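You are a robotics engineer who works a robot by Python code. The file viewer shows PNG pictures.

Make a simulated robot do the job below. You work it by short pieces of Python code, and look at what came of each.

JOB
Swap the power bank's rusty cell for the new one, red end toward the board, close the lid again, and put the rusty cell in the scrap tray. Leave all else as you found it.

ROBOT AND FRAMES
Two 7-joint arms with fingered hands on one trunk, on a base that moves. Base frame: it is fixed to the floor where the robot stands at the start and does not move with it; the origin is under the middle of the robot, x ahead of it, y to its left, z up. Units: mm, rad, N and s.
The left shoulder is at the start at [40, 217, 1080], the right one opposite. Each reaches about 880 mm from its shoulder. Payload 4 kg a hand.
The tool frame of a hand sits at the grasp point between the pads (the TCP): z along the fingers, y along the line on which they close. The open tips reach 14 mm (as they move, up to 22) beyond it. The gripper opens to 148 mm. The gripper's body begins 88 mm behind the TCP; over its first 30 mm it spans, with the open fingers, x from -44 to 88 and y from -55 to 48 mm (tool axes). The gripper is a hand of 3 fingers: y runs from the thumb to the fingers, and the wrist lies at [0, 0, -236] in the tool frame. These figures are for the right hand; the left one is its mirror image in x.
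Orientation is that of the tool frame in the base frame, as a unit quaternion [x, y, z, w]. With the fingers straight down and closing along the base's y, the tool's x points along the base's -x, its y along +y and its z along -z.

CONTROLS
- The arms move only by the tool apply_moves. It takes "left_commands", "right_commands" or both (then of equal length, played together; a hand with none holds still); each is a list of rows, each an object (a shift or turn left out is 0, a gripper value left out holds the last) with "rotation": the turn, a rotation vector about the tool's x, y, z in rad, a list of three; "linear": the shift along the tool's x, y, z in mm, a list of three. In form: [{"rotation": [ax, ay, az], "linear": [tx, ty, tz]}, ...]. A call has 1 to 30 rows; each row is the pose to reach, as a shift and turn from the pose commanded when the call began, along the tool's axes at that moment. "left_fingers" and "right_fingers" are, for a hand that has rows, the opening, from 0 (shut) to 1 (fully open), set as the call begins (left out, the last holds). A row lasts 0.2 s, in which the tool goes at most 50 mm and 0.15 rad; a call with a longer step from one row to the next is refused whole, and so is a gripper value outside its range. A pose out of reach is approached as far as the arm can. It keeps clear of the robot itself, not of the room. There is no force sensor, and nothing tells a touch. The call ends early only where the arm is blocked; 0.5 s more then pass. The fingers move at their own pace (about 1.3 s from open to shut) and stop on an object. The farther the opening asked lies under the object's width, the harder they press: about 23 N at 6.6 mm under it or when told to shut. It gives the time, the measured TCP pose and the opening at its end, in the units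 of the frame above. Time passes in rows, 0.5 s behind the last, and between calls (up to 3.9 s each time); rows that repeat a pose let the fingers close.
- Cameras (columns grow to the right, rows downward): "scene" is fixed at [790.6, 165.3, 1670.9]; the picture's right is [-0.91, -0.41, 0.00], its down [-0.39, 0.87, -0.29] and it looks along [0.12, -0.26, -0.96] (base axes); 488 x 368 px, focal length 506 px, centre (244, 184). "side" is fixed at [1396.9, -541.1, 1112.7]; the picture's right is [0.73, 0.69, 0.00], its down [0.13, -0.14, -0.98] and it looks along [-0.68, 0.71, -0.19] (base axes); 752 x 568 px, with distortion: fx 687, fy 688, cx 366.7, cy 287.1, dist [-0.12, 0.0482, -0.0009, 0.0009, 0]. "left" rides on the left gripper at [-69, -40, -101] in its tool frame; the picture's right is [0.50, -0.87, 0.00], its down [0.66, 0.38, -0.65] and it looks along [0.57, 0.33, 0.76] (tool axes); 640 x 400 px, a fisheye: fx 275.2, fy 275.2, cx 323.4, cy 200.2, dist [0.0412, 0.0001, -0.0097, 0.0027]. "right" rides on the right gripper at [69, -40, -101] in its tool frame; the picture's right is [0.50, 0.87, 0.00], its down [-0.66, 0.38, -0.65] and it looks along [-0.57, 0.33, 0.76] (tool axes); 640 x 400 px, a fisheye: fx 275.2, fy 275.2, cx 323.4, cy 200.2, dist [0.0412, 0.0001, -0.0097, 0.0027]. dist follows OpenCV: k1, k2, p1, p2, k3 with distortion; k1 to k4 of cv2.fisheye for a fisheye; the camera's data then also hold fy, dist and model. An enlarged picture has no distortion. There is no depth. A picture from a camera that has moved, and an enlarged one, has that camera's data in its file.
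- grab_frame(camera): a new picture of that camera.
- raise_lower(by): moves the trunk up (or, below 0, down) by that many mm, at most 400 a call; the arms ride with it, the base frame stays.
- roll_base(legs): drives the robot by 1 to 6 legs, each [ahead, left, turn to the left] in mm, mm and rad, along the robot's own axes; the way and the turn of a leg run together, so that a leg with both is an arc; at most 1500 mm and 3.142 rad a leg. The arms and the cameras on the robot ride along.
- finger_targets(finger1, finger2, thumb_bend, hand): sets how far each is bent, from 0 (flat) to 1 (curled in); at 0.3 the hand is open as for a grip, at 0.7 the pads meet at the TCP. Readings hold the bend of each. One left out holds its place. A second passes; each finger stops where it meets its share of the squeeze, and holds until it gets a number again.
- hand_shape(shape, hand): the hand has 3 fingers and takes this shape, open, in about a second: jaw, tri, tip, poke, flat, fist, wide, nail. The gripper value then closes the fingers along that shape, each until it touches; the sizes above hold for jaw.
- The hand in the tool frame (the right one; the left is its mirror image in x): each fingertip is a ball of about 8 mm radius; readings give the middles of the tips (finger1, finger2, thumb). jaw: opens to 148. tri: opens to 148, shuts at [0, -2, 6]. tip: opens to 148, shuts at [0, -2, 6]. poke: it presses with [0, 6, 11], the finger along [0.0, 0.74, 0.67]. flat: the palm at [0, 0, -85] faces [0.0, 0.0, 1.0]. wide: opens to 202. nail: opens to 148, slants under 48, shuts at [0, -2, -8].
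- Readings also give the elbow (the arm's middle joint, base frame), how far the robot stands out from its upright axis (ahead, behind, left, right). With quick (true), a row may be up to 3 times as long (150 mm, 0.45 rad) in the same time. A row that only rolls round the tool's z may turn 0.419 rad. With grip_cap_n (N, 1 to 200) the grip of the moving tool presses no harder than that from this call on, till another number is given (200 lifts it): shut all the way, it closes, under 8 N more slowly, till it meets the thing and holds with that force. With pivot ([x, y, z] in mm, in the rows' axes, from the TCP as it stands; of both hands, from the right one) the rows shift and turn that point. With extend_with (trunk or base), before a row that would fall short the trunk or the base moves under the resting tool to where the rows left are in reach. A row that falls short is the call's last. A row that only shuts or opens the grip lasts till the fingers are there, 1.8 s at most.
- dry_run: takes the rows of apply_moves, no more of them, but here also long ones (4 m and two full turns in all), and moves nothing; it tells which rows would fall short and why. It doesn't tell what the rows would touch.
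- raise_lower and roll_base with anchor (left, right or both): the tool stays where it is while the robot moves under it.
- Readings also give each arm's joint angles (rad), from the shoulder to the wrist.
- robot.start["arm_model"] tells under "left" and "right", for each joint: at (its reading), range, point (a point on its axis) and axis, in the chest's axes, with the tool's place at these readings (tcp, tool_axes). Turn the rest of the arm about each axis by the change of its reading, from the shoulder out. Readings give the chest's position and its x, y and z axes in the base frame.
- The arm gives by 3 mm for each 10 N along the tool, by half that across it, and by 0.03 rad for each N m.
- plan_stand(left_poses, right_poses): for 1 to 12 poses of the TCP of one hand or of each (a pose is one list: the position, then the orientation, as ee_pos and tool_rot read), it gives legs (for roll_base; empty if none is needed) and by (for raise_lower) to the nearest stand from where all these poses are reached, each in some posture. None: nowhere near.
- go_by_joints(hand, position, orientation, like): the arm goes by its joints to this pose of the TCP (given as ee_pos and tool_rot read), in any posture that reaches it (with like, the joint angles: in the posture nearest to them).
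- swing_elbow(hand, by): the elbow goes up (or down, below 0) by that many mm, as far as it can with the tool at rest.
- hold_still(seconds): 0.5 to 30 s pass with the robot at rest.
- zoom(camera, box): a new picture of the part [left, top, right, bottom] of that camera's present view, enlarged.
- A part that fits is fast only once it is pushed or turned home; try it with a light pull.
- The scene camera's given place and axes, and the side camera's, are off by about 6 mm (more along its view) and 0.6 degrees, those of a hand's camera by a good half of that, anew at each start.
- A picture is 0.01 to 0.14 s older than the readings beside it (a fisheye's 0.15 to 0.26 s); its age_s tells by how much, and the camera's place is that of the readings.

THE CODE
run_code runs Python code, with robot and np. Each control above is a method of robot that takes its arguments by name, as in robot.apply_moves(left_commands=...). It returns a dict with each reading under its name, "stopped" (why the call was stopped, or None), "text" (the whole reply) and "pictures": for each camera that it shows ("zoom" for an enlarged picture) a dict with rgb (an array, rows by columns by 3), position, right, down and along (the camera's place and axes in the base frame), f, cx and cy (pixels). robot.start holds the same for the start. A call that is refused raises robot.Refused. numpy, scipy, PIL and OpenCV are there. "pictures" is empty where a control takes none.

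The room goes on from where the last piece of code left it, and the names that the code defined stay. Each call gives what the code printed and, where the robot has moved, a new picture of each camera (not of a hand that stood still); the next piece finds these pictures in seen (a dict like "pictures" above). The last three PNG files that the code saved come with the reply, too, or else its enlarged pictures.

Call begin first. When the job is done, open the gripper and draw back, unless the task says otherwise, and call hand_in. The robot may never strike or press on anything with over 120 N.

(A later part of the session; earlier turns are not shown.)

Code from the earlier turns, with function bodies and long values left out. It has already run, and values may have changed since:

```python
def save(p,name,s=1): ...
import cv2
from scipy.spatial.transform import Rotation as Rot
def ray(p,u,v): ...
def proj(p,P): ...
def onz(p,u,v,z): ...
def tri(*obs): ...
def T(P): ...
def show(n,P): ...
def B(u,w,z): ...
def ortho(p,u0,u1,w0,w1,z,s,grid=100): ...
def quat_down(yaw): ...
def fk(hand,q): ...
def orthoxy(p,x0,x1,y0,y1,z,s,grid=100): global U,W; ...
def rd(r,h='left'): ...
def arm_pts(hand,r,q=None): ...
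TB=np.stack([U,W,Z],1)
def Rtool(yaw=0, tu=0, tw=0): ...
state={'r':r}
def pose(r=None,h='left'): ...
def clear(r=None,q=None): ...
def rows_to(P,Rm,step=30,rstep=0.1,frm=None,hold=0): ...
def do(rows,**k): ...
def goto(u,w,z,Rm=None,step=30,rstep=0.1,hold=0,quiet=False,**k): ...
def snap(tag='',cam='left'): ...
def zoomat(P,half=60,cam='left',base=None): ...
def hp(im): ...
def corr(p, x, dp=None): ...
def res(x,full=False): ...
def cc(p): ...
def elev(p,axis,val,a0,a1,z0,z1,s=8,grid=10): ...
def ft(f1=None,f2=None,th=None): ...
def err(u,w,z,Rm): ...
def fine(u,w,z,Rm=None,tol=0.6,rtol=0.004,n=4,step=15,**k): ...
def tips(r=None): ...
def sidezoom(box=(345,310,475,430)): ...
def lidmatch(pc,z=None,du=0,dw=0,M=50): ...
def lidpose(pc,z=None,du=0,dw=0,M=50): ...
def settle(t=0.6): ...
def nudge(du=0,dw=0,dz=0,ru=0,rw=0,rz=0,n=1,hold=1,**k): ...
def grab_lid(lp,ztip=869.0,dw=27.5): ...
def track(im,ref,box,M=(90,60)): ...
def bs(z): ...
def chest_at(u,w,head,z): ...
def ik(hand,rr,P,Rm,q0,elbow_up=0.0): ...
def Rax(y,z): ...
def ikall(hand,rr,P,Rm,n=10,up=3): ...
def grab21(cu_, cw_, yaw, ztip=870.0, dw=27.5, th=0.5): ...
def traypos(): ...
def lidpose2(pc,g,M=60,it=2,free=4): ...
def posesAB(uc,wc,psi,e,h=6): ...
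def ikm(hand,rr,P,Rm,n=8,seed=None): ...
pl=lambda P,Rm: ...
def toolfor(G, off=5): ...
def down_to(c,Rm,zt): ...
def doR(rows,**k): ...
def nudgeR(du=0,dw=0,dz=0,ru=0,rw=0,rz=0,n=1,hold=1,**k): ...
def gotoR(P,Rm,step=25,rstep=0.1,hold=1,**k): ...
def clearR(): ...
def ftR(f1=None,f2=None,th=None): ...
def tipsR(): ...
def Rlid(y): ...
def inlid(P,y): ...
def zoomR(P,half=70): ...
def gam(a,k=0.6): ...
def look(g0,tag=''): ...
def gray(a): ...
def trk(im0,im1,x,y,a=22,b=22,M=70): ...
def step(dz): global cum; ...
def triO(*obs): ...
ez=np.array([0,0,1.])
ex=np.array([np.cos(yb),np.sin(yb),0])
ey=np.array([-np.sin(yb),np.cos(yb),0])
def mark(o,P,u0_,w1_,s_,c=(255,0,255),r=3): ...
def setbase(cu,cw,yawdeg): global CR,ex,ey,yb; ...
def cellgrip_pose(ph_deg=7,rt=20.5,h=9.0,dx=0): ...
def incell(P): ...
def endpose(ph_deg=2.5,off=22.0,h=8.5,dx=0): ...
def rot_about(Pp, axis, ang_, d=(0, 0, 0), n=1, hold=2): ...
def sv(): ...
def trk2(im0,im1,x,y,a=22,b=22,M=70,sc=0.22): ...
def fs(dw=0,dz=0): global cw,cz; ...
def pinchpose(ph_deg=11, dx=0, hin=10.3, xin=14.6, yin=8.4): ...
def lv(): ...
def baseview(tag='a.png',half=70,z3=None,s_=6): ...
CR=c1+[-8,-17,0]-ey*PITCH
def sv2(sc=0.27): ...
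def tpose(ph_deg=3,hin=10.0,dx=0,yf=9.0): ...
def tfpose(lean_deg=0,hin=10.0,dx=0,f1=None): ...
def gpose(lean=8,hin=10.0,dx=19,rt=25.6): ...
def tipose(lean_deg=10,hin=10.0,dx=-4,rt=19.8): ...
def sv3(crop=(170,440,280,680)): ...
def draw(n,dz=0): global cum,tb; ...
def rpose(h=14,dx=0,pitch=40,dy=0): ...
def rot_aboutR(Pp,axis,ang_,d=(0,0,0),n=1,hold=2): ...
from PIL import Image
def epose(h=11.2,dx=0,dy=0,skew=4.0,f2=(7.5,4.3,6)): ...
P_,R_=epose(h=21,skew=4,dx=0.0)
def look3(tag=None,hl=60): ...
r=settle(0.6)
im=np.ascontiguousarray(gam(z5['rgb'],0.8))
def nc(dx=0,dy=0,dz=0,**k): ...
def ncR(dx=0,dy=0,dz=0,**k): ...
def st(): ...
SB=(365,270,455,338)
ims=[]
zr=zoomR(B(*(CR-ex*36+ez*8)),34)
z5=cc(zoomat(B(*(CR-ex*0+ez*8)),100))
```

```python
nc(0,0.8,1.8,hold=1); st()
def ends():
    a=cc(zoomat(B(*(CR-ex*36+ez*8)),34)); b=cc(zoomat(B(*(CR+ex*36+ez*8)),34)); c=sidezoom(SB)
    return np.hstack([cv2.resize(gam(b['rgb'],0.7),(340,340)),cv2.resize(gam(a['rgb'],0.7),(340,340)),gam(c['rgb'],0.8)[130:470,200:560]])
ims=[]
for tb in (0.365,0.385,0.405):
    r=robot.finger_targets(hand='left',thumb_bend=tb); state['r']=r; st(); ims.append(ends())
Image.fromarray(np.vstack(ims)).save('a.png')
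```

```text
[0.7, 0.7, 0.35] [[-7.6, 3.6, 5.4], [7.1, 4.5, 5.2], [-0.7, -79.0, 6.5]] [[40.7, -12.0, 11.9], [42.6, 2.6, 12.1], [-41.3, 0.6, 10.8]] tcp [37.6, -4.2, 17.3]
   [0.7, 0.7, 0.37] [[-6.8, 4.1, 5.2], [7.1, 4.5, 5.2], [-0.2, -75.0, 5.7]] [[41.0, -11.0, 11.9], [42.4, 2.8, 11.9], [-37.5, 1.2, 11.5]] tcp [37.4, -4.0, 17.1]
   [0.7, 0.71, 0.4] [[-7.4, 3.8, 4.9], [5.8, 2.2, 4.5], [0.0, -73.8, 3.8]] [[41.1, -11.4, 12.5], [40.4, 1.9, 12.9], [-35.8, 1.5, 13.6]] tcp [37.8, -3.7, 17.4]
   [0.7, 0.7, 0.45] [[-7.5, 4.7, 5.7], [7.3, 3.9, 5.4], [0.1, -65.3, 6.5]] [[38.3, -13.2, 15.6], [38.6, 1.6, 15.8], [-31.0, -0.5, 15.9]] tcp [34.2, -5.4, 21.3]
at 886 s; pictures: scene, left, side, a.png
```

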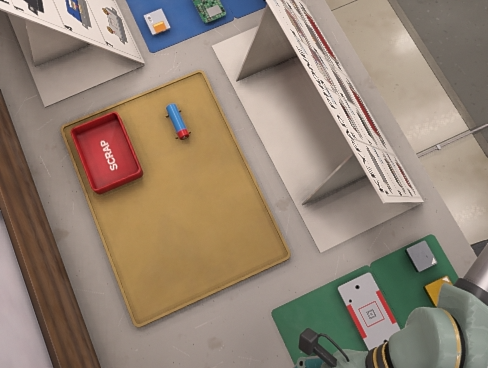

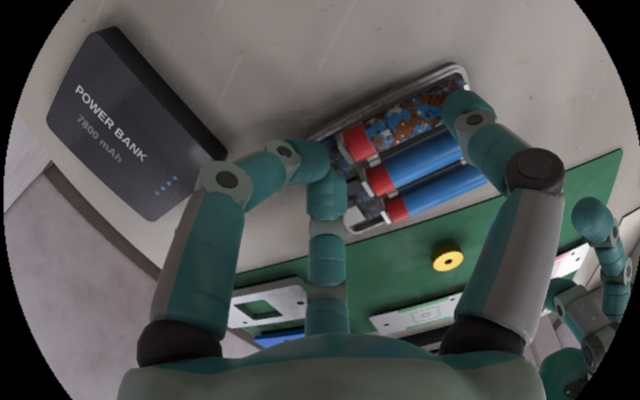

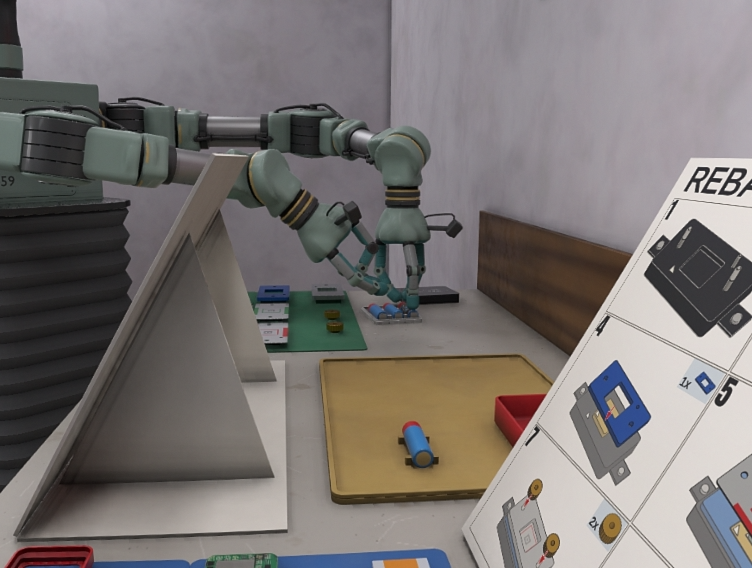

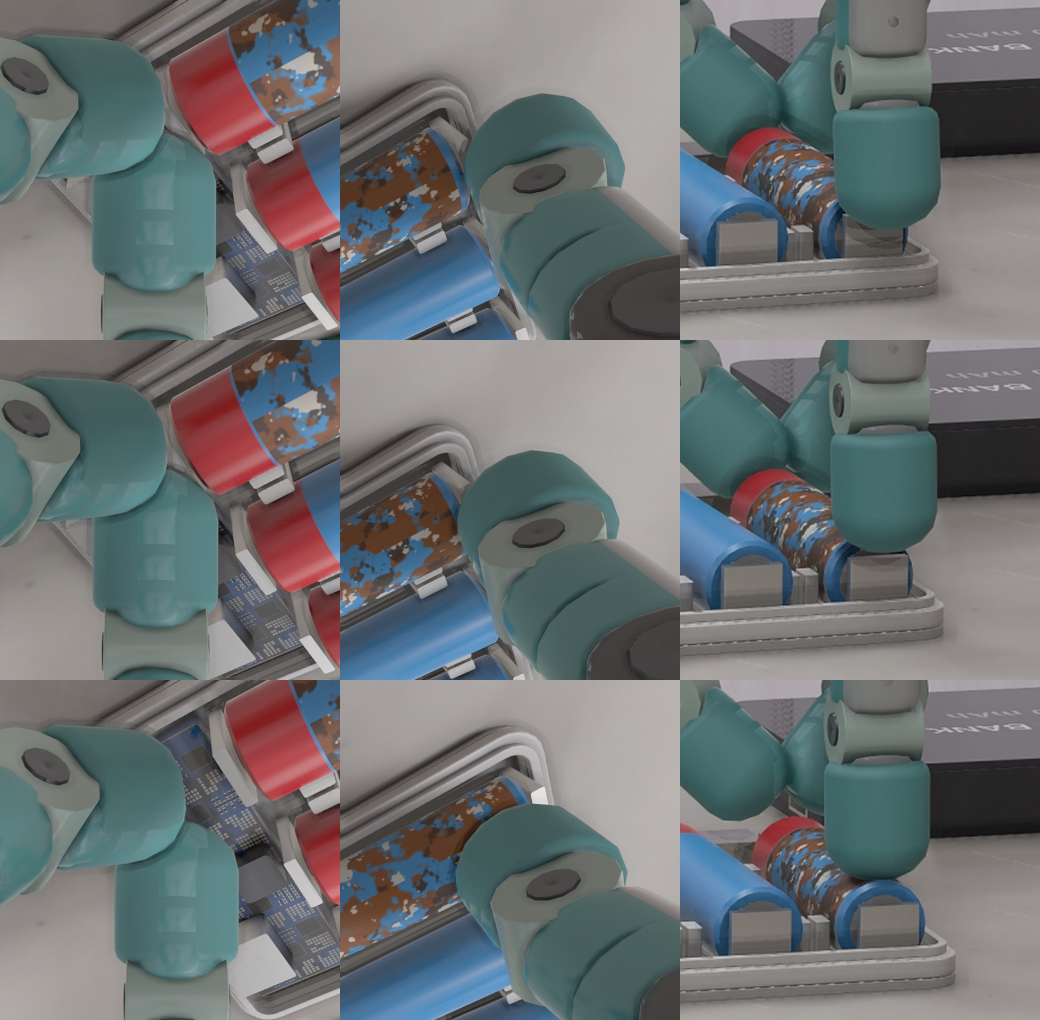

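```python
ims=[]
for i in range(2):
    settle(0.5); st(); ims.append(ends())
nc(0,0,3,hold=1); st(); 
nc(0,0,3,hold=1); st(); ims.append(ends())
nc(0,0,14,n=2,hold=1); st()
Image.fromarray(np.vstack(ims)).save('b.png')
z3=baseview(half=85)
print(state['r']['text'])
```

```text
[0.7, 0.7, 0.42] [[-7.5, 4.7, 5.7], [7.3, 3.9, 5.4], [0.0, -67.9, 5.1]] [[41.4, -12.9, 13.8], [41.6, 2.0, 14.2], [-30.5, -0.4, 15.4]] tcp [37.3, -5.1, 19.6]
   [0.7, 0.7, 0.42] [[-7.5, 4.7, 5.7], [7.3, 3.9, 5.4], [-0.1, -68.3, 3.3]] [[40.4, -12.8, 13.0], [40.7, 2.0, 13.3], [-31.8, -0.2, 15.6]] tcp [36.3, -4.9, 18.7]
   [0.7, 0.7, 0.45] [[-7.5, 4.7, 5.7], [7.3, 3.9, 5.4], [-0.6, -70.1, 2.0]] [[43.1, -14.0, 14.2], [43.4, 0.9, 14.5], [-31.0, -1.8, 17.9]] tcp [39.0, -6.1, 19.9]
   [0.7, 0.7, 0.41] [[-7.5, 4.7, 5.7], [7.3, 3.9, 5.4], [0.4, -69.8, 4.1]] [[41.9, -13.4, 16.4], [42.1, 1.4, 16.7], [-31.9, -0.3, 18.0]] tcp [37.7, -5.6, 22.1]
   [0.7, 0.7, 0.43] [[-7.5, 4.7, 5.7], [7.3, 3.9, 5.4], [0.0, -63.3, 5.7]] [[42.0, -13.1, 31.6], [42.2, 1.7, 31.9], [-25.3, -0.8, 31.5]] tcp [37.8, -5.3, 37.3]
time_s: 890.1
left_ee_pos: [644.0, 347.2, 898.3]
left_tool_rot: [-0.465, 0.885, 0.0, -0.001]
left_grip_width: 52.6
left_shape: fingers
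left_bend: [0.7, 0.7, 0.43]
left_fingertips: [[-7.5, 4.7, 5.7], [7.3, 3.9, 5.4], [0.0, -63.3, 5.7]]
left_joint angles: [1.632, 0.935, -1.775, 1.272, -2.023, 1.721, -0.855]
left_elbow: [364.8, 390.8, 1171.7]
right_ee_pos: [691.1, 241.7, 929.8]
right_tool_rot: [0.865, -0.273, 0.127, -0.402]
right_grip_width: 36.7
right_shape: fingers
right_bend: [0.61, 0.61, 1.0]
right_fingertips: [[22.6, 12.9, 5.1], [-20.7, 13.6, 6.0], [0.2, 27.9, -37.2]]
right_joint angles: [1.475, -0.326, -1.728, 0.953, 1.258, -0.742, -2.285]
right_elbow: [491.0, -168.4, 1130.7]
left joints allow a turn about the tool's z of: [2.094, -4.189]
trunk travel left (down, up): [-335.0, 171.0]
robot x, y, heading: [111.1, -116.2, 0.053]
stands out: [659.0, 276.0, 565.0, 284.0]
chest position: [117.2, -113.4, 1165.0]
chest axes: [[0.9985, 0.0539, -0.0058], [-0.0539, 0.9985, -0.0026], [0.0057, 0.0029, 1.0]]
at 890 s; pictures: scene, left, side, b.png, a.png
```

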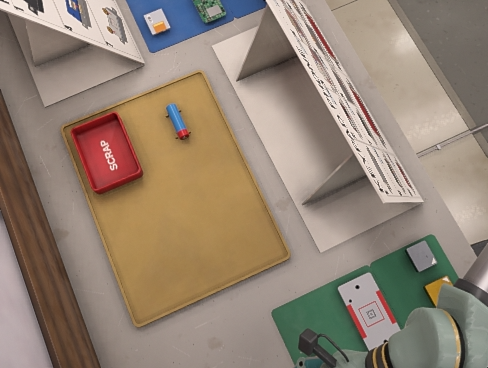

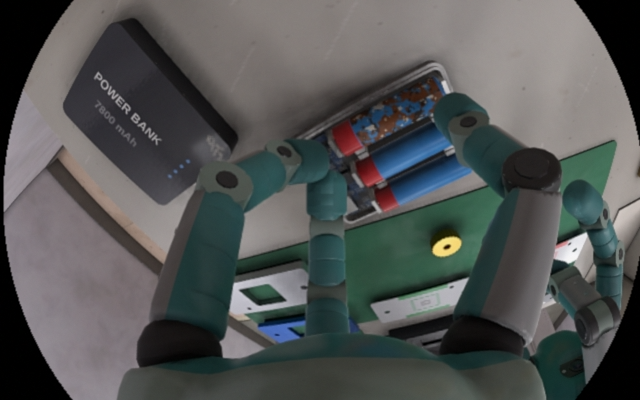

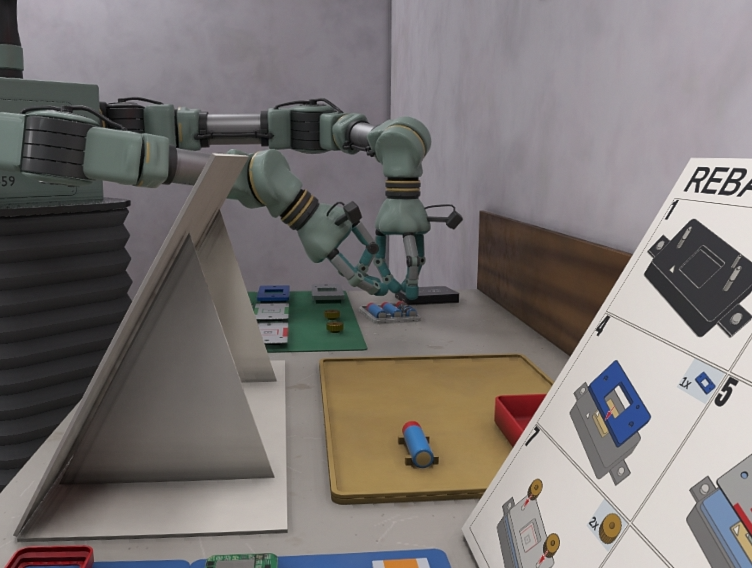

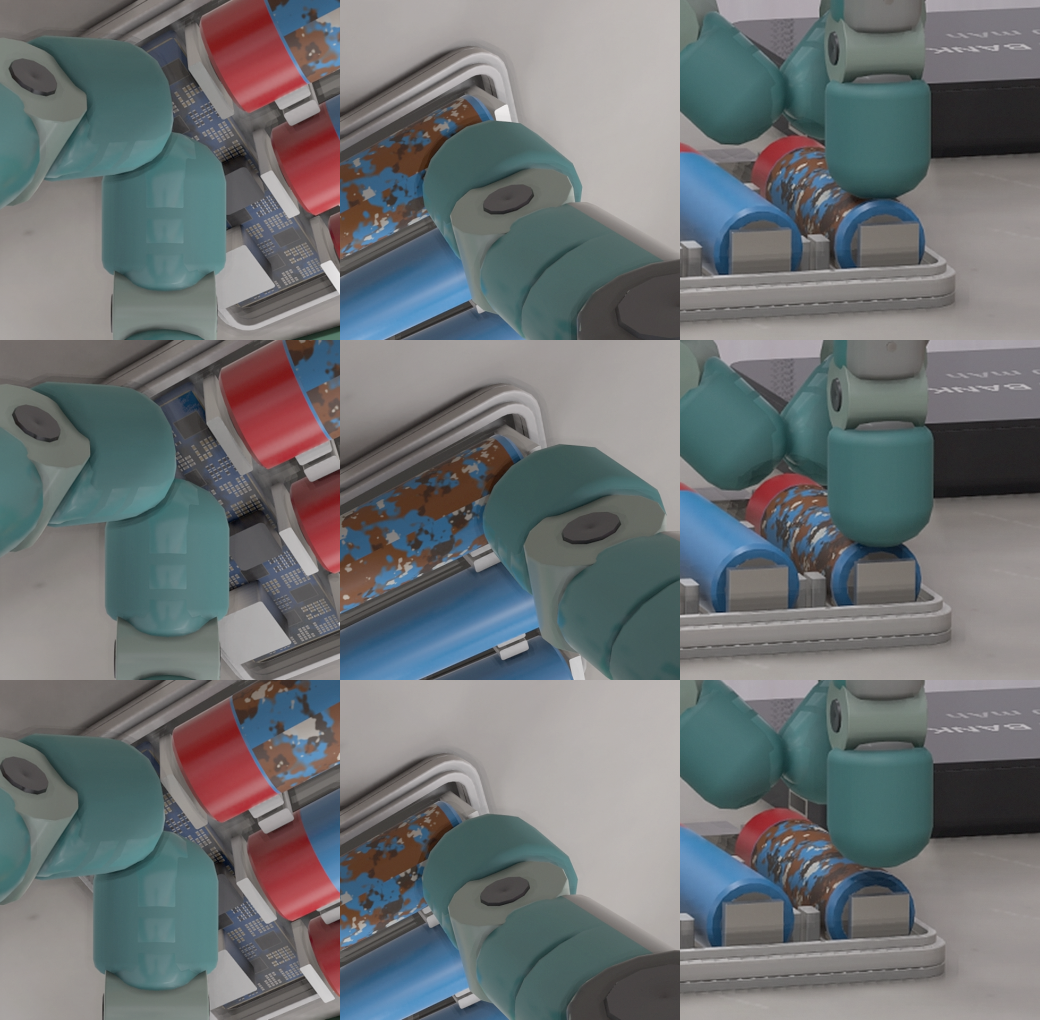

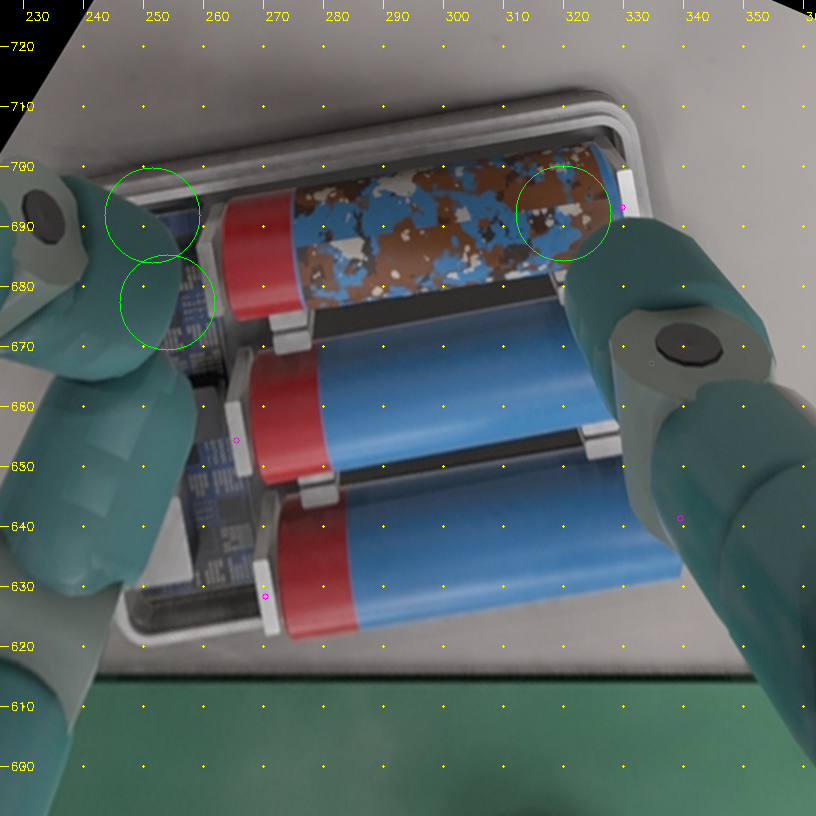

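```python
ft(None,None,0.35)
pr=robot.grab_frame(camera='right')['pictures']['right']; print(incell(T(pr['position'])))
nc(0,0,95,n=5,hold=2); st()
tp=tips(); zr=zoomR(B(*(tp[2]+ez*12)),48); im=np.ascontiguousarray(gam(zr['rgb'],0.8))
for P in [tp[2],tp[2]+ez*10,tp[2]+ex*10]:
    x,y=proj(zr,B(*P))[0]; cv2.circle(im,(int(round(x)),int(round(y))),3,(255,0,0),1); print(x,y)
Image.fromarray(im).save('a.png')
zr2=zoomR(B(*(tp[2]+ez*40+ex*30)),130); Image.fromarray(gam(zr2['rgb'],0.8)).save('b.png')
```

```text
[0.7, 0.7, 0.37] [[-7.5, 4.7, 5.7], [7.3, 3.9, 5.4], [0.6, -76.0, 5.9]] 64.7 None
[[-121.1  118.5  162.6]]
   [0.7, 0.7, 0.37] [[-7.5, 4.7, 5.7], [7.3, 3.9, 5.4], [0.6, -76.0, 5.9]] [[40.7, -12.4, 125.4], [41.0, 2.4, 125.7], [-39.2, 1.4, 125.1]] tcp [36.5, -4.6, 131.1]
481.5372623933303 360.2822644625942
417.1151179604446 358.24363487174776
477.1614513257319 401.59374540780607
at 893 s; pictures: scene, left, side, a.png, b.png
```

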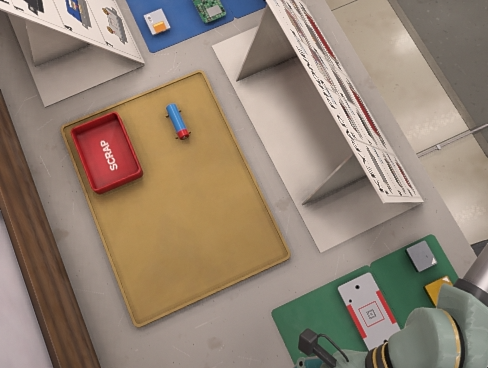

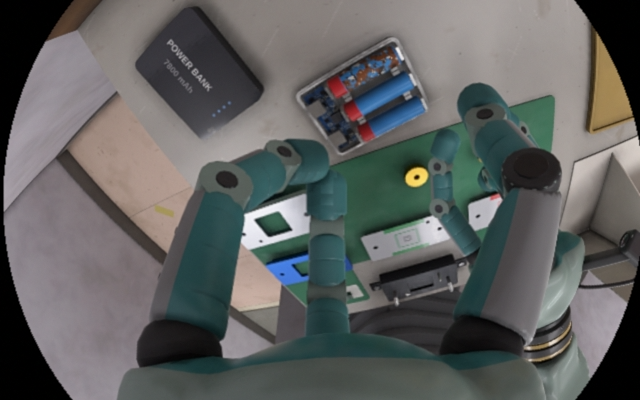

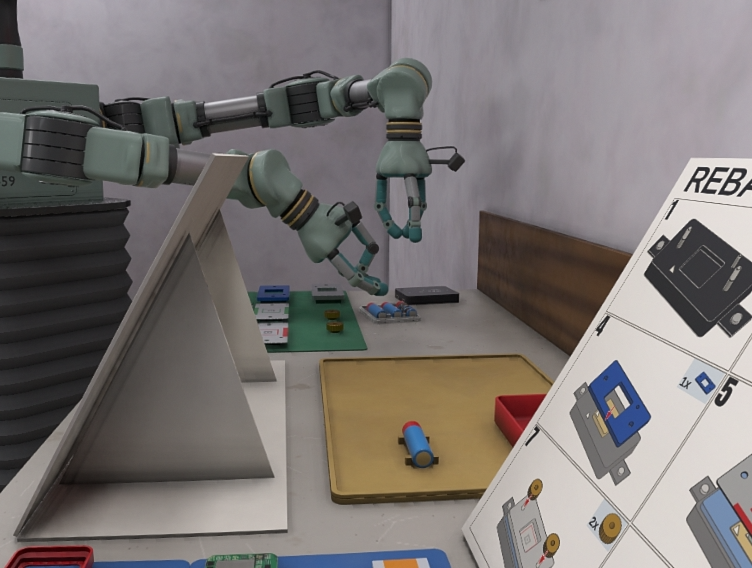

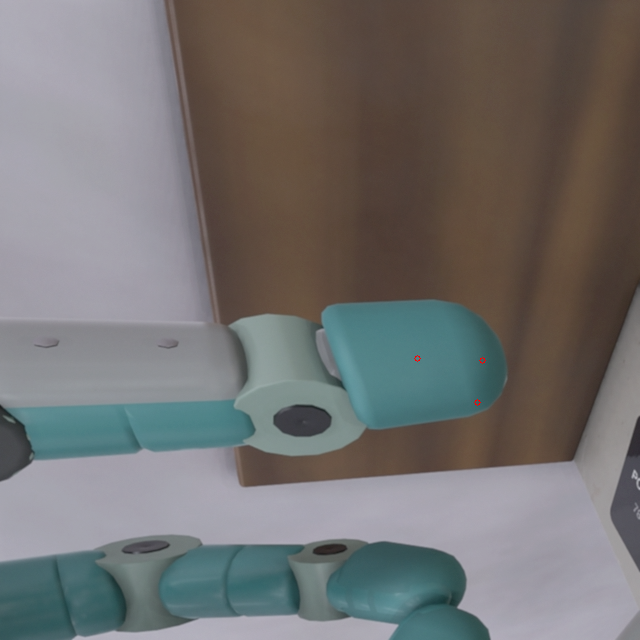

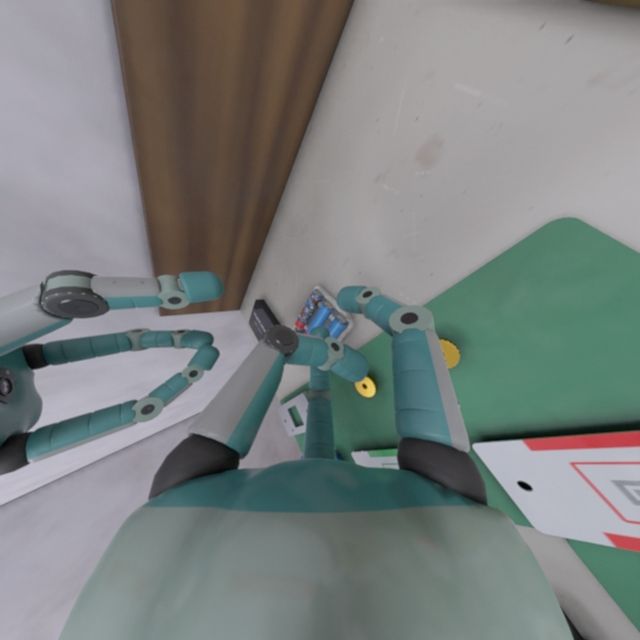

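```python
tp=tips()
rot_about(tp[2],(0,0,1),np.radians(30),d=(0,0,25),n=6); st()
ims=[]
for b in (0.35,0.5,0.65):
    ft(None,None,b); settle(0.6)
    tp=tips(); zr=zoomR(B(*(tp[2]+ez*14)),60); im=np.ascontiguousarray(gam(zr['rgb'],0.8))
    P0,R0=pose(); yy=T(R0[:,1]*100)/100
    q=[]
    for P in [tp[2],tp[2]+ez*10,tp[2]+yy*10]:
        x,y=proj(zr,B(*P))[0]; cv2.circle(im,(int(round(x)),int(round(y))),3,(255,0,0),1); q.append((round(x,1),round(y,1)))
    print(q)
    ims.append(np.rot90(im,-1)[60:600,100:540])
Image.fromarray(np.hstack(ims)).save('a.png')
```

```text
[0.7, 0.7, 0.37] [[-7.5, 4.7, 5.7], [7.3, 3.9, 5.4], [0.6, -76.0, 5.9]] [[36.4, 28.5, 151.1], [29.3, 41.5, 151.4], [-39.7, 0.6, 150.6]] tcp [28.9, 33.2, 156.8]
[0.7, 0.7, 0.37] [[-7.5, 4.7, 5.7], [7.3, 3.9, 5.4], [0.6, -76.0, 5.9]] 64.7 None
[(np.float64(176.1), np.float64(287.2)), (np.float64(153.7), np.float64(286.4)), (np.float64(178.1), np.float64(302.0))]
[0.7, 0.7, 0.5] [[-7.5, 4.7, 5.7], [7.3, 3.9, 5.4], [0.5, -45.4, 5.6]] 34.1 None
[(np.float64(178.7), np.float64(325.0)), (np.float64(158.9), np.float64(327.3)), (np.float64(180.4), np.float64(337.3))]
[0.7, 0.7, 0.65] [[-7.5, 4.7, 5.7], [7.3, 3.9, 5.4], [-0.1, -17.0, 7.1]] 6.9 None
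[(np.float64(372.8), np.float64(73.3)), (np.float64(337.5), np.float64(81.7)), (np.float64(375.6), np.float64(94.4))]
at 900 s; pictures: scene, left, side, a.png
```

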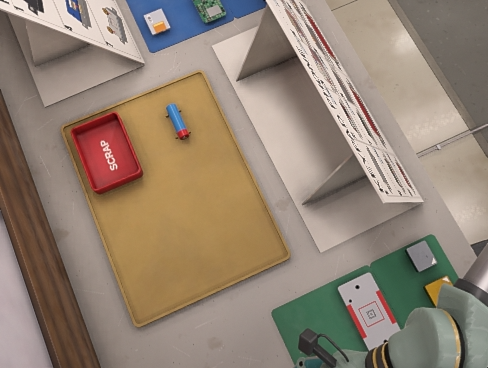

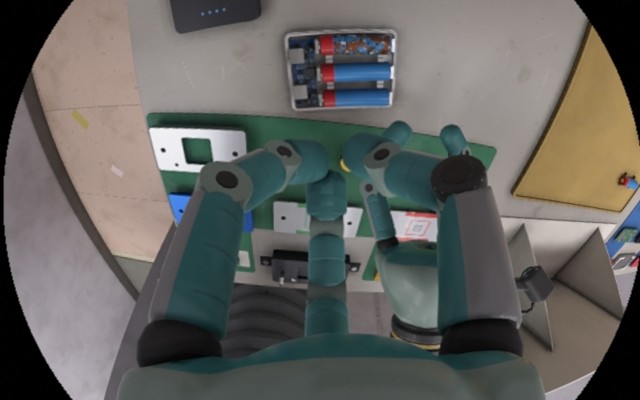

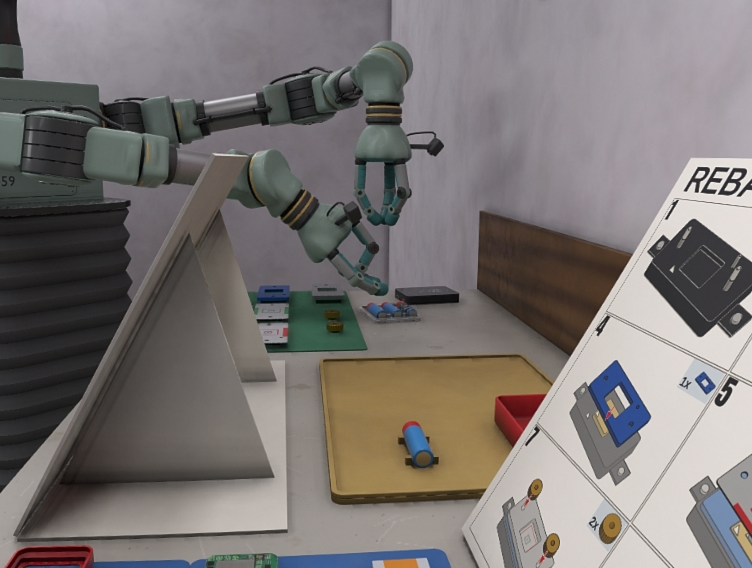

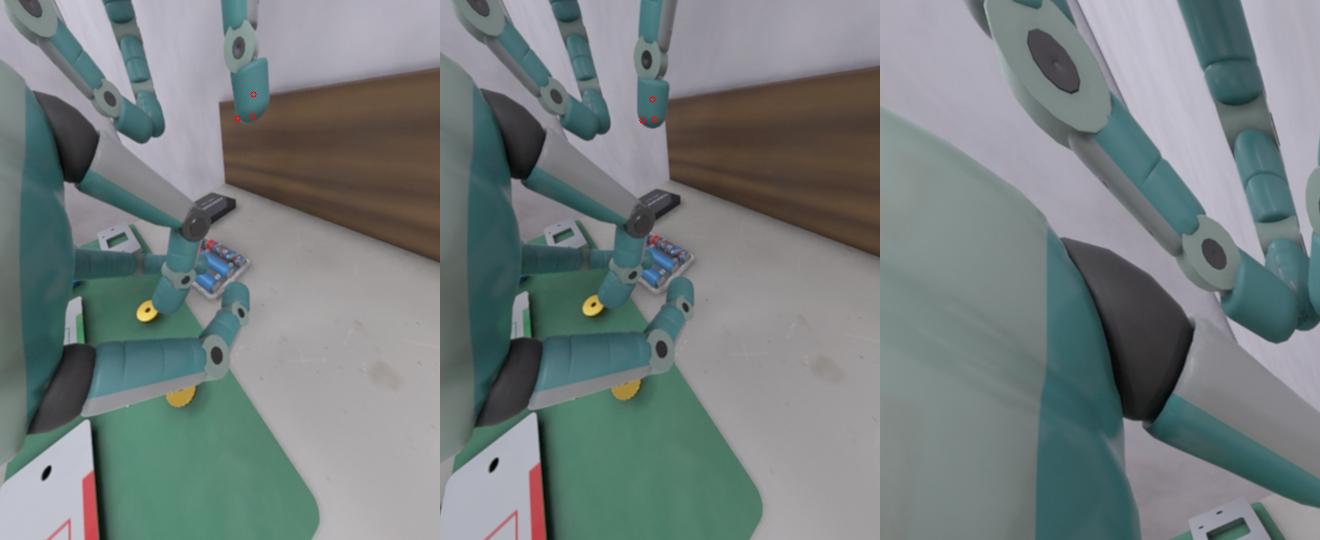

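```python
ft(0.5,None,0.5)
ims=[]
for b in (0.65,0.5,0.35):
    ft(None,b,None); settle(0.5)
    tp=tips(); ps=robot.grab_frame(camera='side')['pictures']['side']; c=proj(ps,B(*tp[1]))[0]
    zs=sidezoom((int(c[0]-40),int(c[1]-45),int(c[0]+40),int(c[1]+15))); im=np.ascontiguousarray(gam(zs['rgb'],0.8)); q=[]
    for P in [tp[1],tp[1]+ez*10,tp[1]+ey*10]:
        x,y=proj(zs,B(*P))[0]; cv2.circle(im,(int(round(x)),int(round(y))),3,(255,0,0),1); q.append((round(x,1),round(y,1)))
    print(q)
    ims.append(im[:,190:560])
Image.fromarray(np.hstack(ims)).save('a.png')
ft(0.5,0.5,0.5)
```

```text
[0.52, 0.71, 0.5] [[-35.9, 21.0, 6.0], [5.0, 2.8, 4.8], [0.2, -44.9, 6.0]] 59.8 None
[0.5, 0.65, 0.5] [[-38.5, 22.7, 6.5], [15.1, 8.6, 6.1], [0.2, -44.9, 6.0]] 62.4 None
[(np.float64(380.3), np.float64(431.9)), (np.float64(380.4), np.float64(375.2)), (np.float64(326.0), np.float64(433.3))]
[0.5, 0.51, 0.5] [[-38.5, 22.7, 6.5], [37.9, 22.4, 5.3], [0.2, -44.9, 6.0]] 62.4 None
[(np.float64(385.1), np.float64(431.7)), (np.float64(385.0), np.float64(374.8)), (np.float64(330.2), np.float64(433.1))]
[0.5, 0.35, 0.5] [[-38.5, 22.7, 6.5], [63.0, 35.7, 6.4], [0.2, -44.9, 6.0]] 62.5 None
[(np.float64(384.4), np.float64(429.5)), (np.float64(384.0), np.float64(372.3)), (np.float64(328.9), np.float64(430.9))]
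[0.5, 0.5, 0.5] [[-38.5, 22.7, 6.5], [39.4, 23.5, 6.3], [0.2, -44.9, 6.0]] 62.8 None
at 907 s; pictures: scene, left, side, a.png
```

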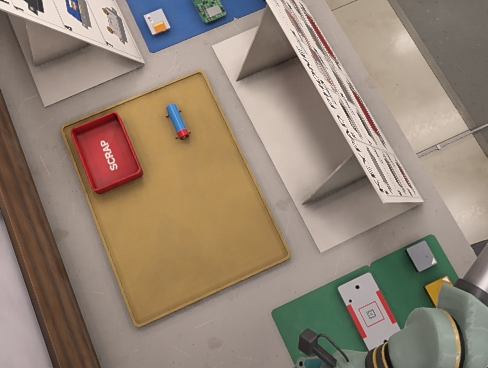

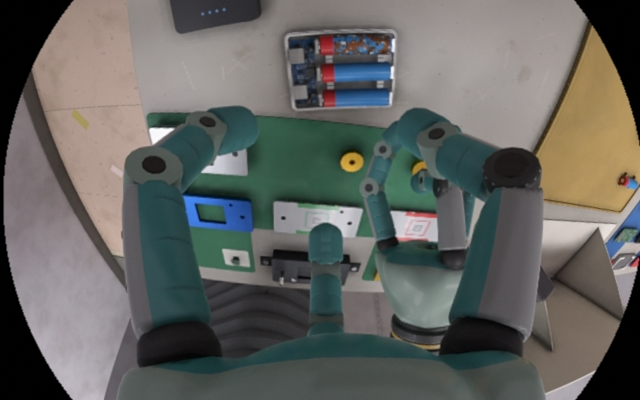

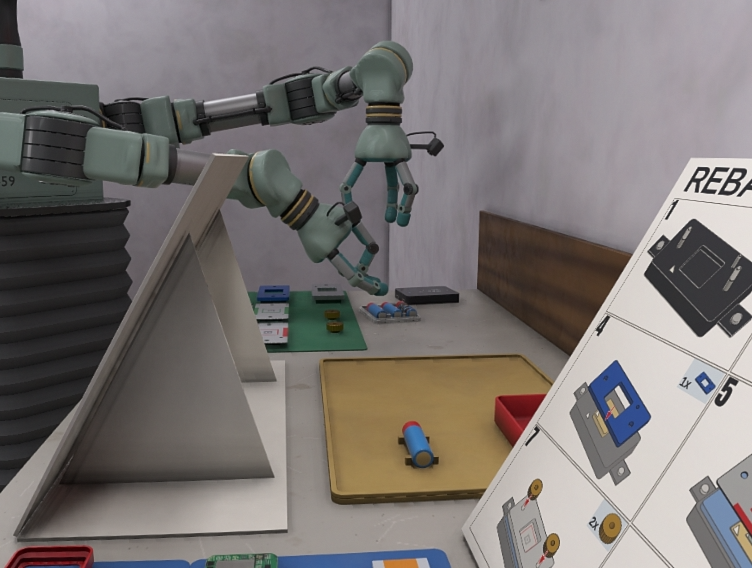

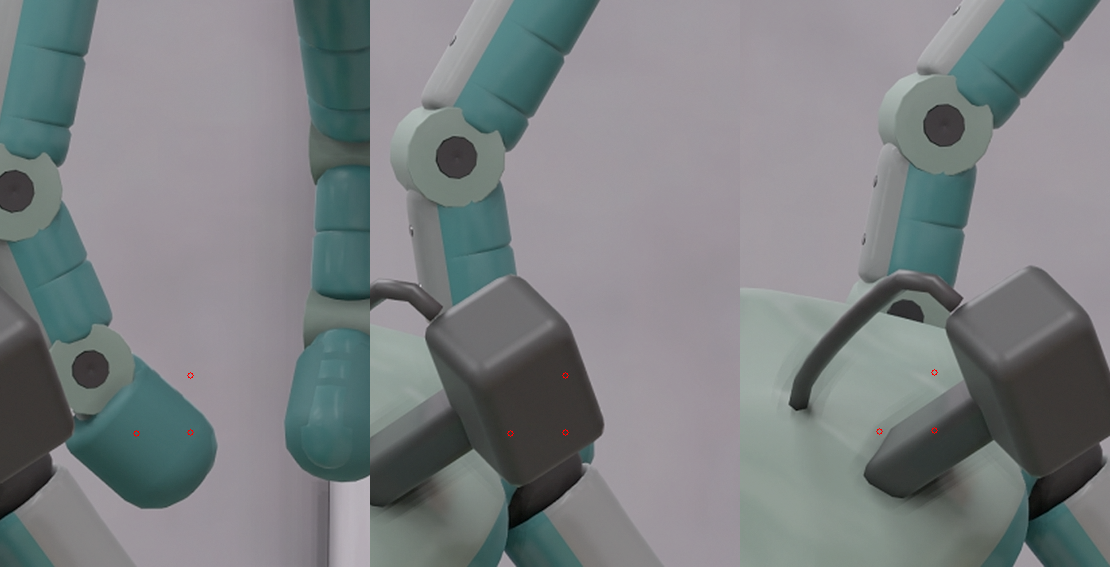

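```python
ft(0.62,0.62,0.35); settle(0.5)
R0=TB.T@Rtool(np.radians(110)); xa=R0[:,0]
Rr=Rot.from_rotvec(xa*np.radians(-6)).as_matrix()@R0
tt=np.array(state['r']['left_fingertips']); 
if (Rr@tt[2])[2]>(Rr@tt[0])[2]: Rr=Rot.from_rotvec(xa*np.radians(6)).as_matrix()@R0
print((tt@Rr.T).round(1))
Pt=np.array([345,755,875.0])-Rr@tt[2]; print(Pt)
d=robot.dry_run(left_commands=rows_to(B(*(Pt+[0,0,60])),TB@Rr,30,0.1)+rows_to(B(*Pt),TB@Rr,1000,3)); print(d['text'][:400])
goto(*(Pt+[0,0,60]),TB@Rr,step=25,hold=1); goto(*Pt,TB@Rr,step=15,hold=2); print(tips())
```

```text
[0.62, 0.62, 0.37] [[-19.6, 11.7, 4.9], [19.8, 10.7, 5.9], [-0.2, -75.5, 5.9]] 74.4 None
[[-18.1  14.3  -3.7]
 [ -3.8 -22.5  -4.7]
 [ 69.9  25.7 -13.8]]
[275.09 729.34 888.76]
every row is in reach
left fingertips at the last pose, as now bent (base frame): [[682.0, 392.0, 885.0], [668.0, 355.0, 884.0], [756.0, 343.0, 876.0]]
t 911.3 stopped None | robot [111.1, -116.2, 0.053] uw [160.11 -14.53] trunk [-335.0, 171.0]
left tcp uwz [273.13 729.53 948.6 ] y [-0.931, -0.349, 0.101] z [-0.096, -0.031, -0.995] grip 74.6 elbow [ 101.58  527.33 1198.1 ] q [1.716, 0.703, -1.866, 0.785, -2.025, 1.946, -0.986]
clear [460, 385, 383]
t 912.5 stopped None | robot [111.1, -116.2, 0.053] uw [160.11 -14.53] trunk [-335.0, 171.0]
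left tcp uwz [277.11 729.69 889.  ] y [-0.934, -0.341, 0.104] z [-0.098, -0.035, -0.995] grip 74.6 elbow [ 109.13  525.82 1163.7 ] q [1.595, 0.691, -1.824, 0.761, -1.998, 1.827, -0.939]
clear [448, 375, 377]
[[258.99 743.94 885.36]
 [273.32 707.23 884.22]
 [347.01 755.41 875.31]]
at 913 s; pictures: scene, left, side
```

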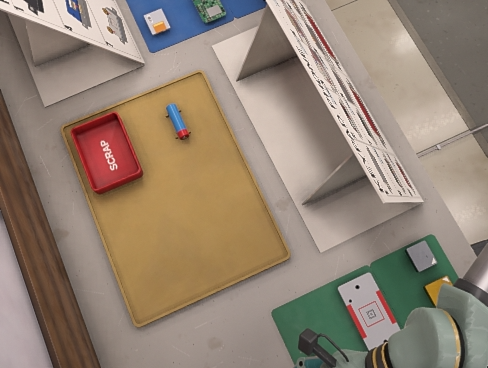

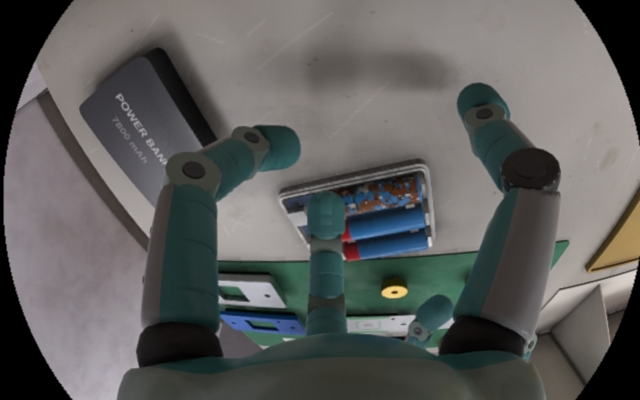

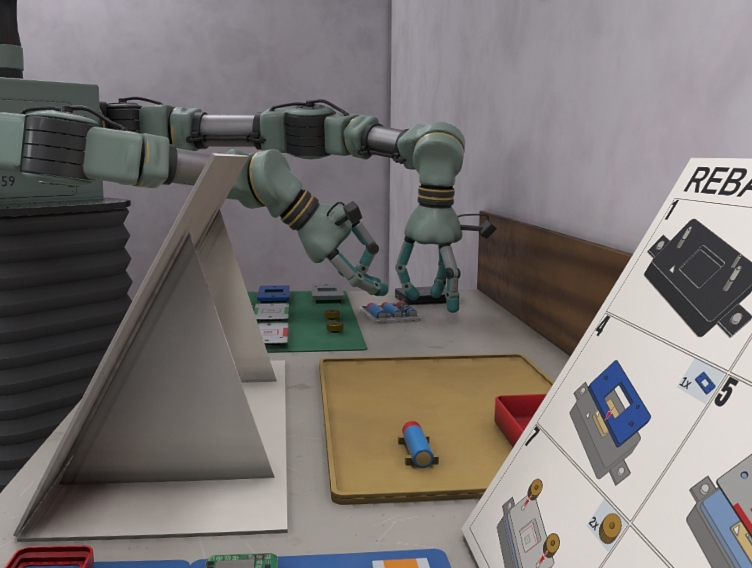

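```python
nudge(0,14,-10,n=2,hold=2); 
def rr():
    r=state['r']; return (T(r['left_ee_pos']).round(1).tolist(),r['left_bend'][2],r['left_fingertips'][2],tips()[2].round(1).tolist())
print(rr())
ims=[]
for i in range(5):
    nudge(0,0,-2,hold=1); print(i,rr())
    settle(0.5); print('   ',rr()); settle(0.5); print('   ',rr())
    ims.append(gam(sidezoom((425,285,495,338))['rgb'],0.8)[100:500,250:490])
Image.fromarray(np.hstack(ims)).save('a.png')
```

```text
([275.9, 741.9, 879.3], 0.37, [-0.2, -75.5, 5.9], [345.8, 767.6, 865.7])
0 ([275.3, 743.6, 876.5], 0.37, [-0.2, -75.5, 5.9], [345.2, 769.3, 862.8])
    ([275.4, 743.7, 876.3], 0.37, [-0.2, -75.5, 5.9], [345.3, 769.4, 862.8])
    ([275.4, 743.6, 876.2], 0.37, [-0.2, -75.5, 5.9], [345.4, 769.4, 862.7])
1 ([276.1, 743.6, 876.2], 0.37, [-0.2, -75.5, 5.9], [346.1, 769.3, 862.7])
    ([276.6, 743.6, 875.9], 0.37, [-0.2, -75.5, 5.9], [346.6, 769.3, 862.4])
    ([276.7, 743.5, 875.8], 0.37, [-0.2, -75.5, 5.9], [346.6, 769.3, 862.1])
2 ([276.3, 744.2, 874.0], 0.37, [-0.2, -75.5, 5.9], [346.2, 769.8, 860.4])
    ([276.3, 744.3, 873.8], 0.37, [-0.2, -75.5, 5.9], [346.3, 769.9, 860.2])
    ([276.3, 744.2, 873.9], 0.37, [-0.2, -75.5, 5.9], [346.2, 769.8, 860.3])
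3 ([276.6, 743.5, 872.1], 0.37, [-0.2, -75.5, 5.9], [346.5, 769.2, 858.5])
    ([276.5, 743.6, 872.1], 0.37, [-0.2, -75.5, 5.9], [346.4, 769.3, 858.4])
    ([276.5, 743.6, 872.1], 0.37, [-0.2, -75.5, 5.9], [346.4, 769.4, 858.6])
4 ([276.8, 742.0, 869.4], 0.34, [-0.9, -83.2, 5.0], [353.9, 771.0, 856.2])
    ([276.9, 742.4, 869.1], 0.38, [0.3, -74.7, 4.9], [346.4, 767.4, 856.7])
    ([276.0, 743.9, 871.2], 0.47, [0.2, -71.1, 8.3], [341.9, 767.5, 856.3])
at 923 s; pictures: scene, left, side, a.png
```

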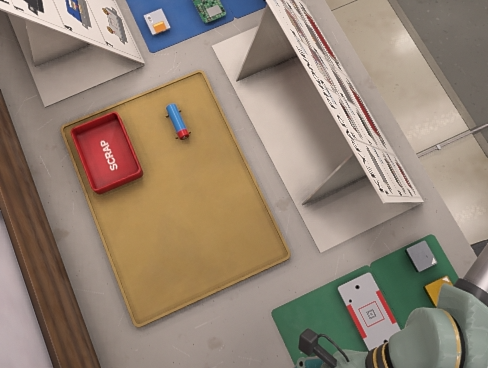

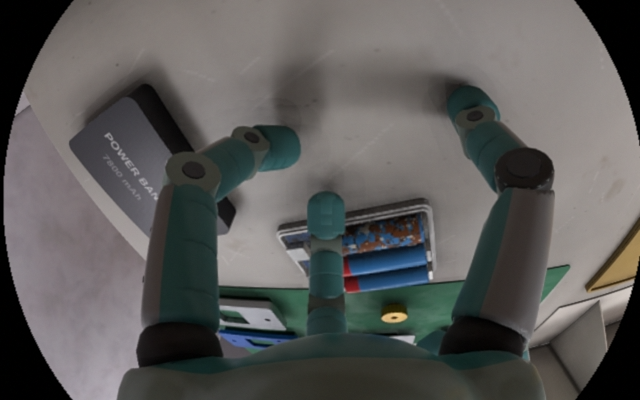

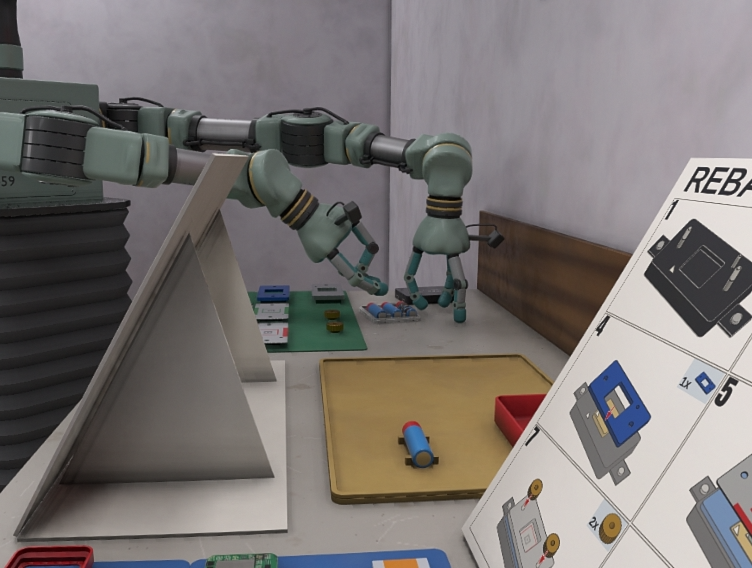

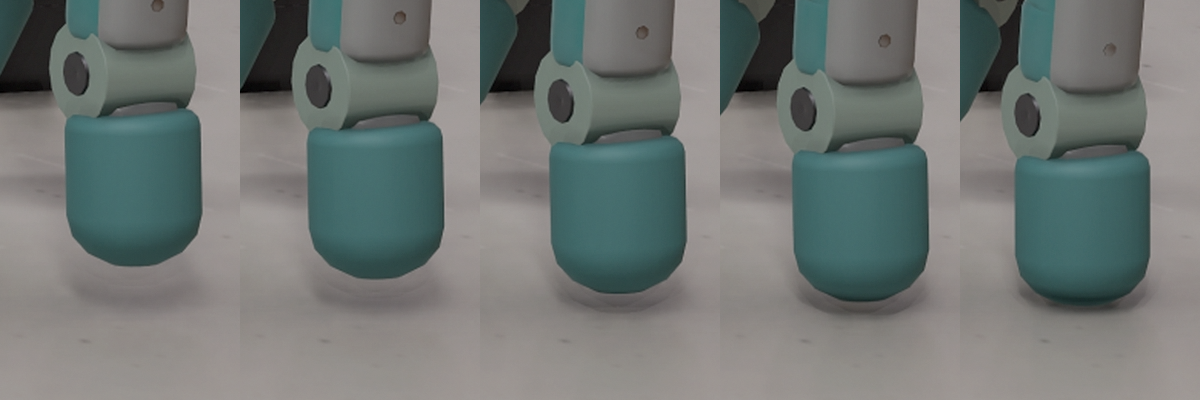

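```python
nudge(0,0,20,n=2,hold=2); print(rr())
nudge(0,14,0,n=1,hold=6,left_fingers=0.42); r=state['r']; print(r['left_shape'],r['left_fingertips'],r['left_bend'],r['stopped']); print(tips())
```

```text
([276.2, 741.7, 888.9], 0.36, [0.1, -76.3, 5.6], [347.0, 767.1, 874.9])
jaw [[-31.7, 18.6, 5.0], [32.3, 18.5, 6.2], [0.0, -45.2, 5.8]] [0.54, 0.54, 0.5] None
[[247.09 779.18 886.02]
 [268.85 718.98 885.12]
 [317.44 770.89 878.38]]
at 925 s; pictures: scene, left, side
```

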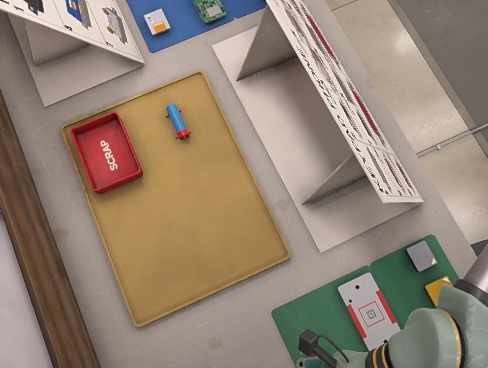

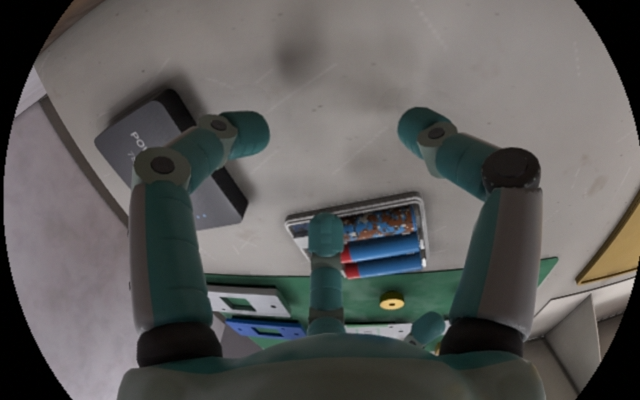

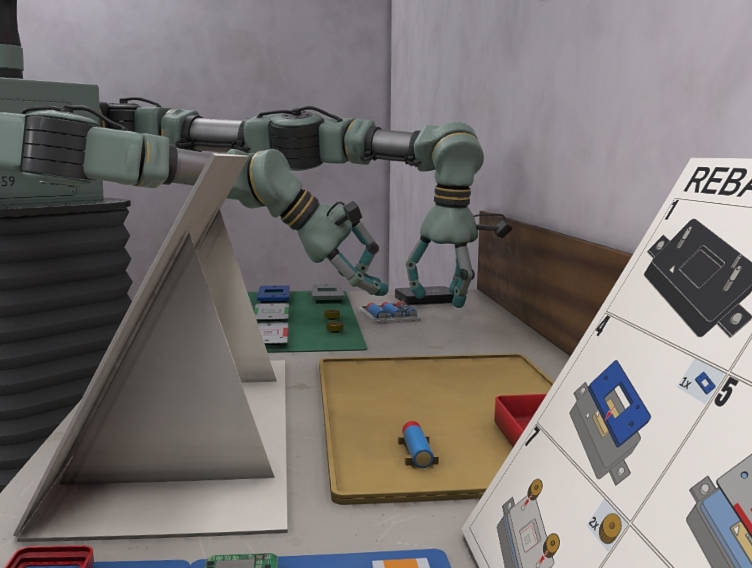

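```python
nudge(0,-3,-17,n=3,hold=2); print(rr())
for i in range(5):
    nudge(0,0,-1.5,hold=1); print(i,rr())
    settle(0.5); print('   ',rr()); settle(0.5); print('   ',rr())
print(tips())
nudge(0,0,12,n=2,hold=1); print(rr())
```

```text
([276.7, 753.1, 872.2], 0.53, [-0.5, -38.7, 5.8], [312.1, 766.4, 862.2])
0 ([278.3, 752.6, 870.4], 0.53, [-0.5, -38.7, 5.8], [313.7, 766.1, 860.4])
    ([277.3, 752.6, 870.3], 0.53, [-0.5, -38.7, 5.8], [312.6, 766.1, 860.3])
    ([277.2, 752.6, 870.3], 0.53, [-0.5, -38.7, 5.8], [312.6, 766.0, 860.3])
1 ([275.7, 750.0, 870.1], 0.53, [-0.5, -38.7, 5.8], [311.1, 763.3, 860.0])
    ([275.7, 750.1, 870.2], 0.53, [-0.5, -38.7, 5.8], [311.1, 763.4, 860.1])
    ([275.5, 750.1, 870.2], 0.53, [-0.5, -38.7, 5.8], [310.9, 763.5, 860.2])
2 ([275.0, 751.1, 868.8], 0.53, [-0.5, -38.7, 5.8], [310.4, 764.5, 858.8])
    ([275.3, 750.9, 868.8], 0.53, [-0.5, -38.7, 5.8], [310.7, 764.3, 858.8])
    ([275.3, 750.9, 868.8], 0.53, [-0.5, -38.7, 5.8], [310.7, 764.3, 858.8])
3 ([275.8, 750.5, 868.6], 0.53, [0.0, -37.6, 4.6], [310.4, 763.2, 860.0])
    ([275.8, 750.5, 869.0], 0.53, [-0.4, -36.9, 6.1], [309.5, 763.3, 859.0])
    ([275.9, 750.3, 868.7], 0.54, [-1.2, -38.8, 6.0], [311.1, 764.4, 858.6])
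4 ([276.6, 751.9, 868.7], 0.53, [0.3, -37.9, 5.4], [311.6, 764.3, 859.5])
    ([276.5, 752.0, 868.9], 0.53, [-0.1, -38.2, 6.4], [311.6, 764.9, 858.7])
    ([276.3, 752.1, 869.0], 0.53, [-0.6, -39.0, 6.3], [312.0, 765.7, 858.8])
[[244.58 777.   865.53]
 [268.88 714.86 864.88]
 [311.95 765.69 858.77]]
([275.7, 750.3, 877.4], 0.53, [0.4, -40.1, 5.9], [312.7, 763.3, 867.1])
at 938 s; pictures: scene, left, side
```

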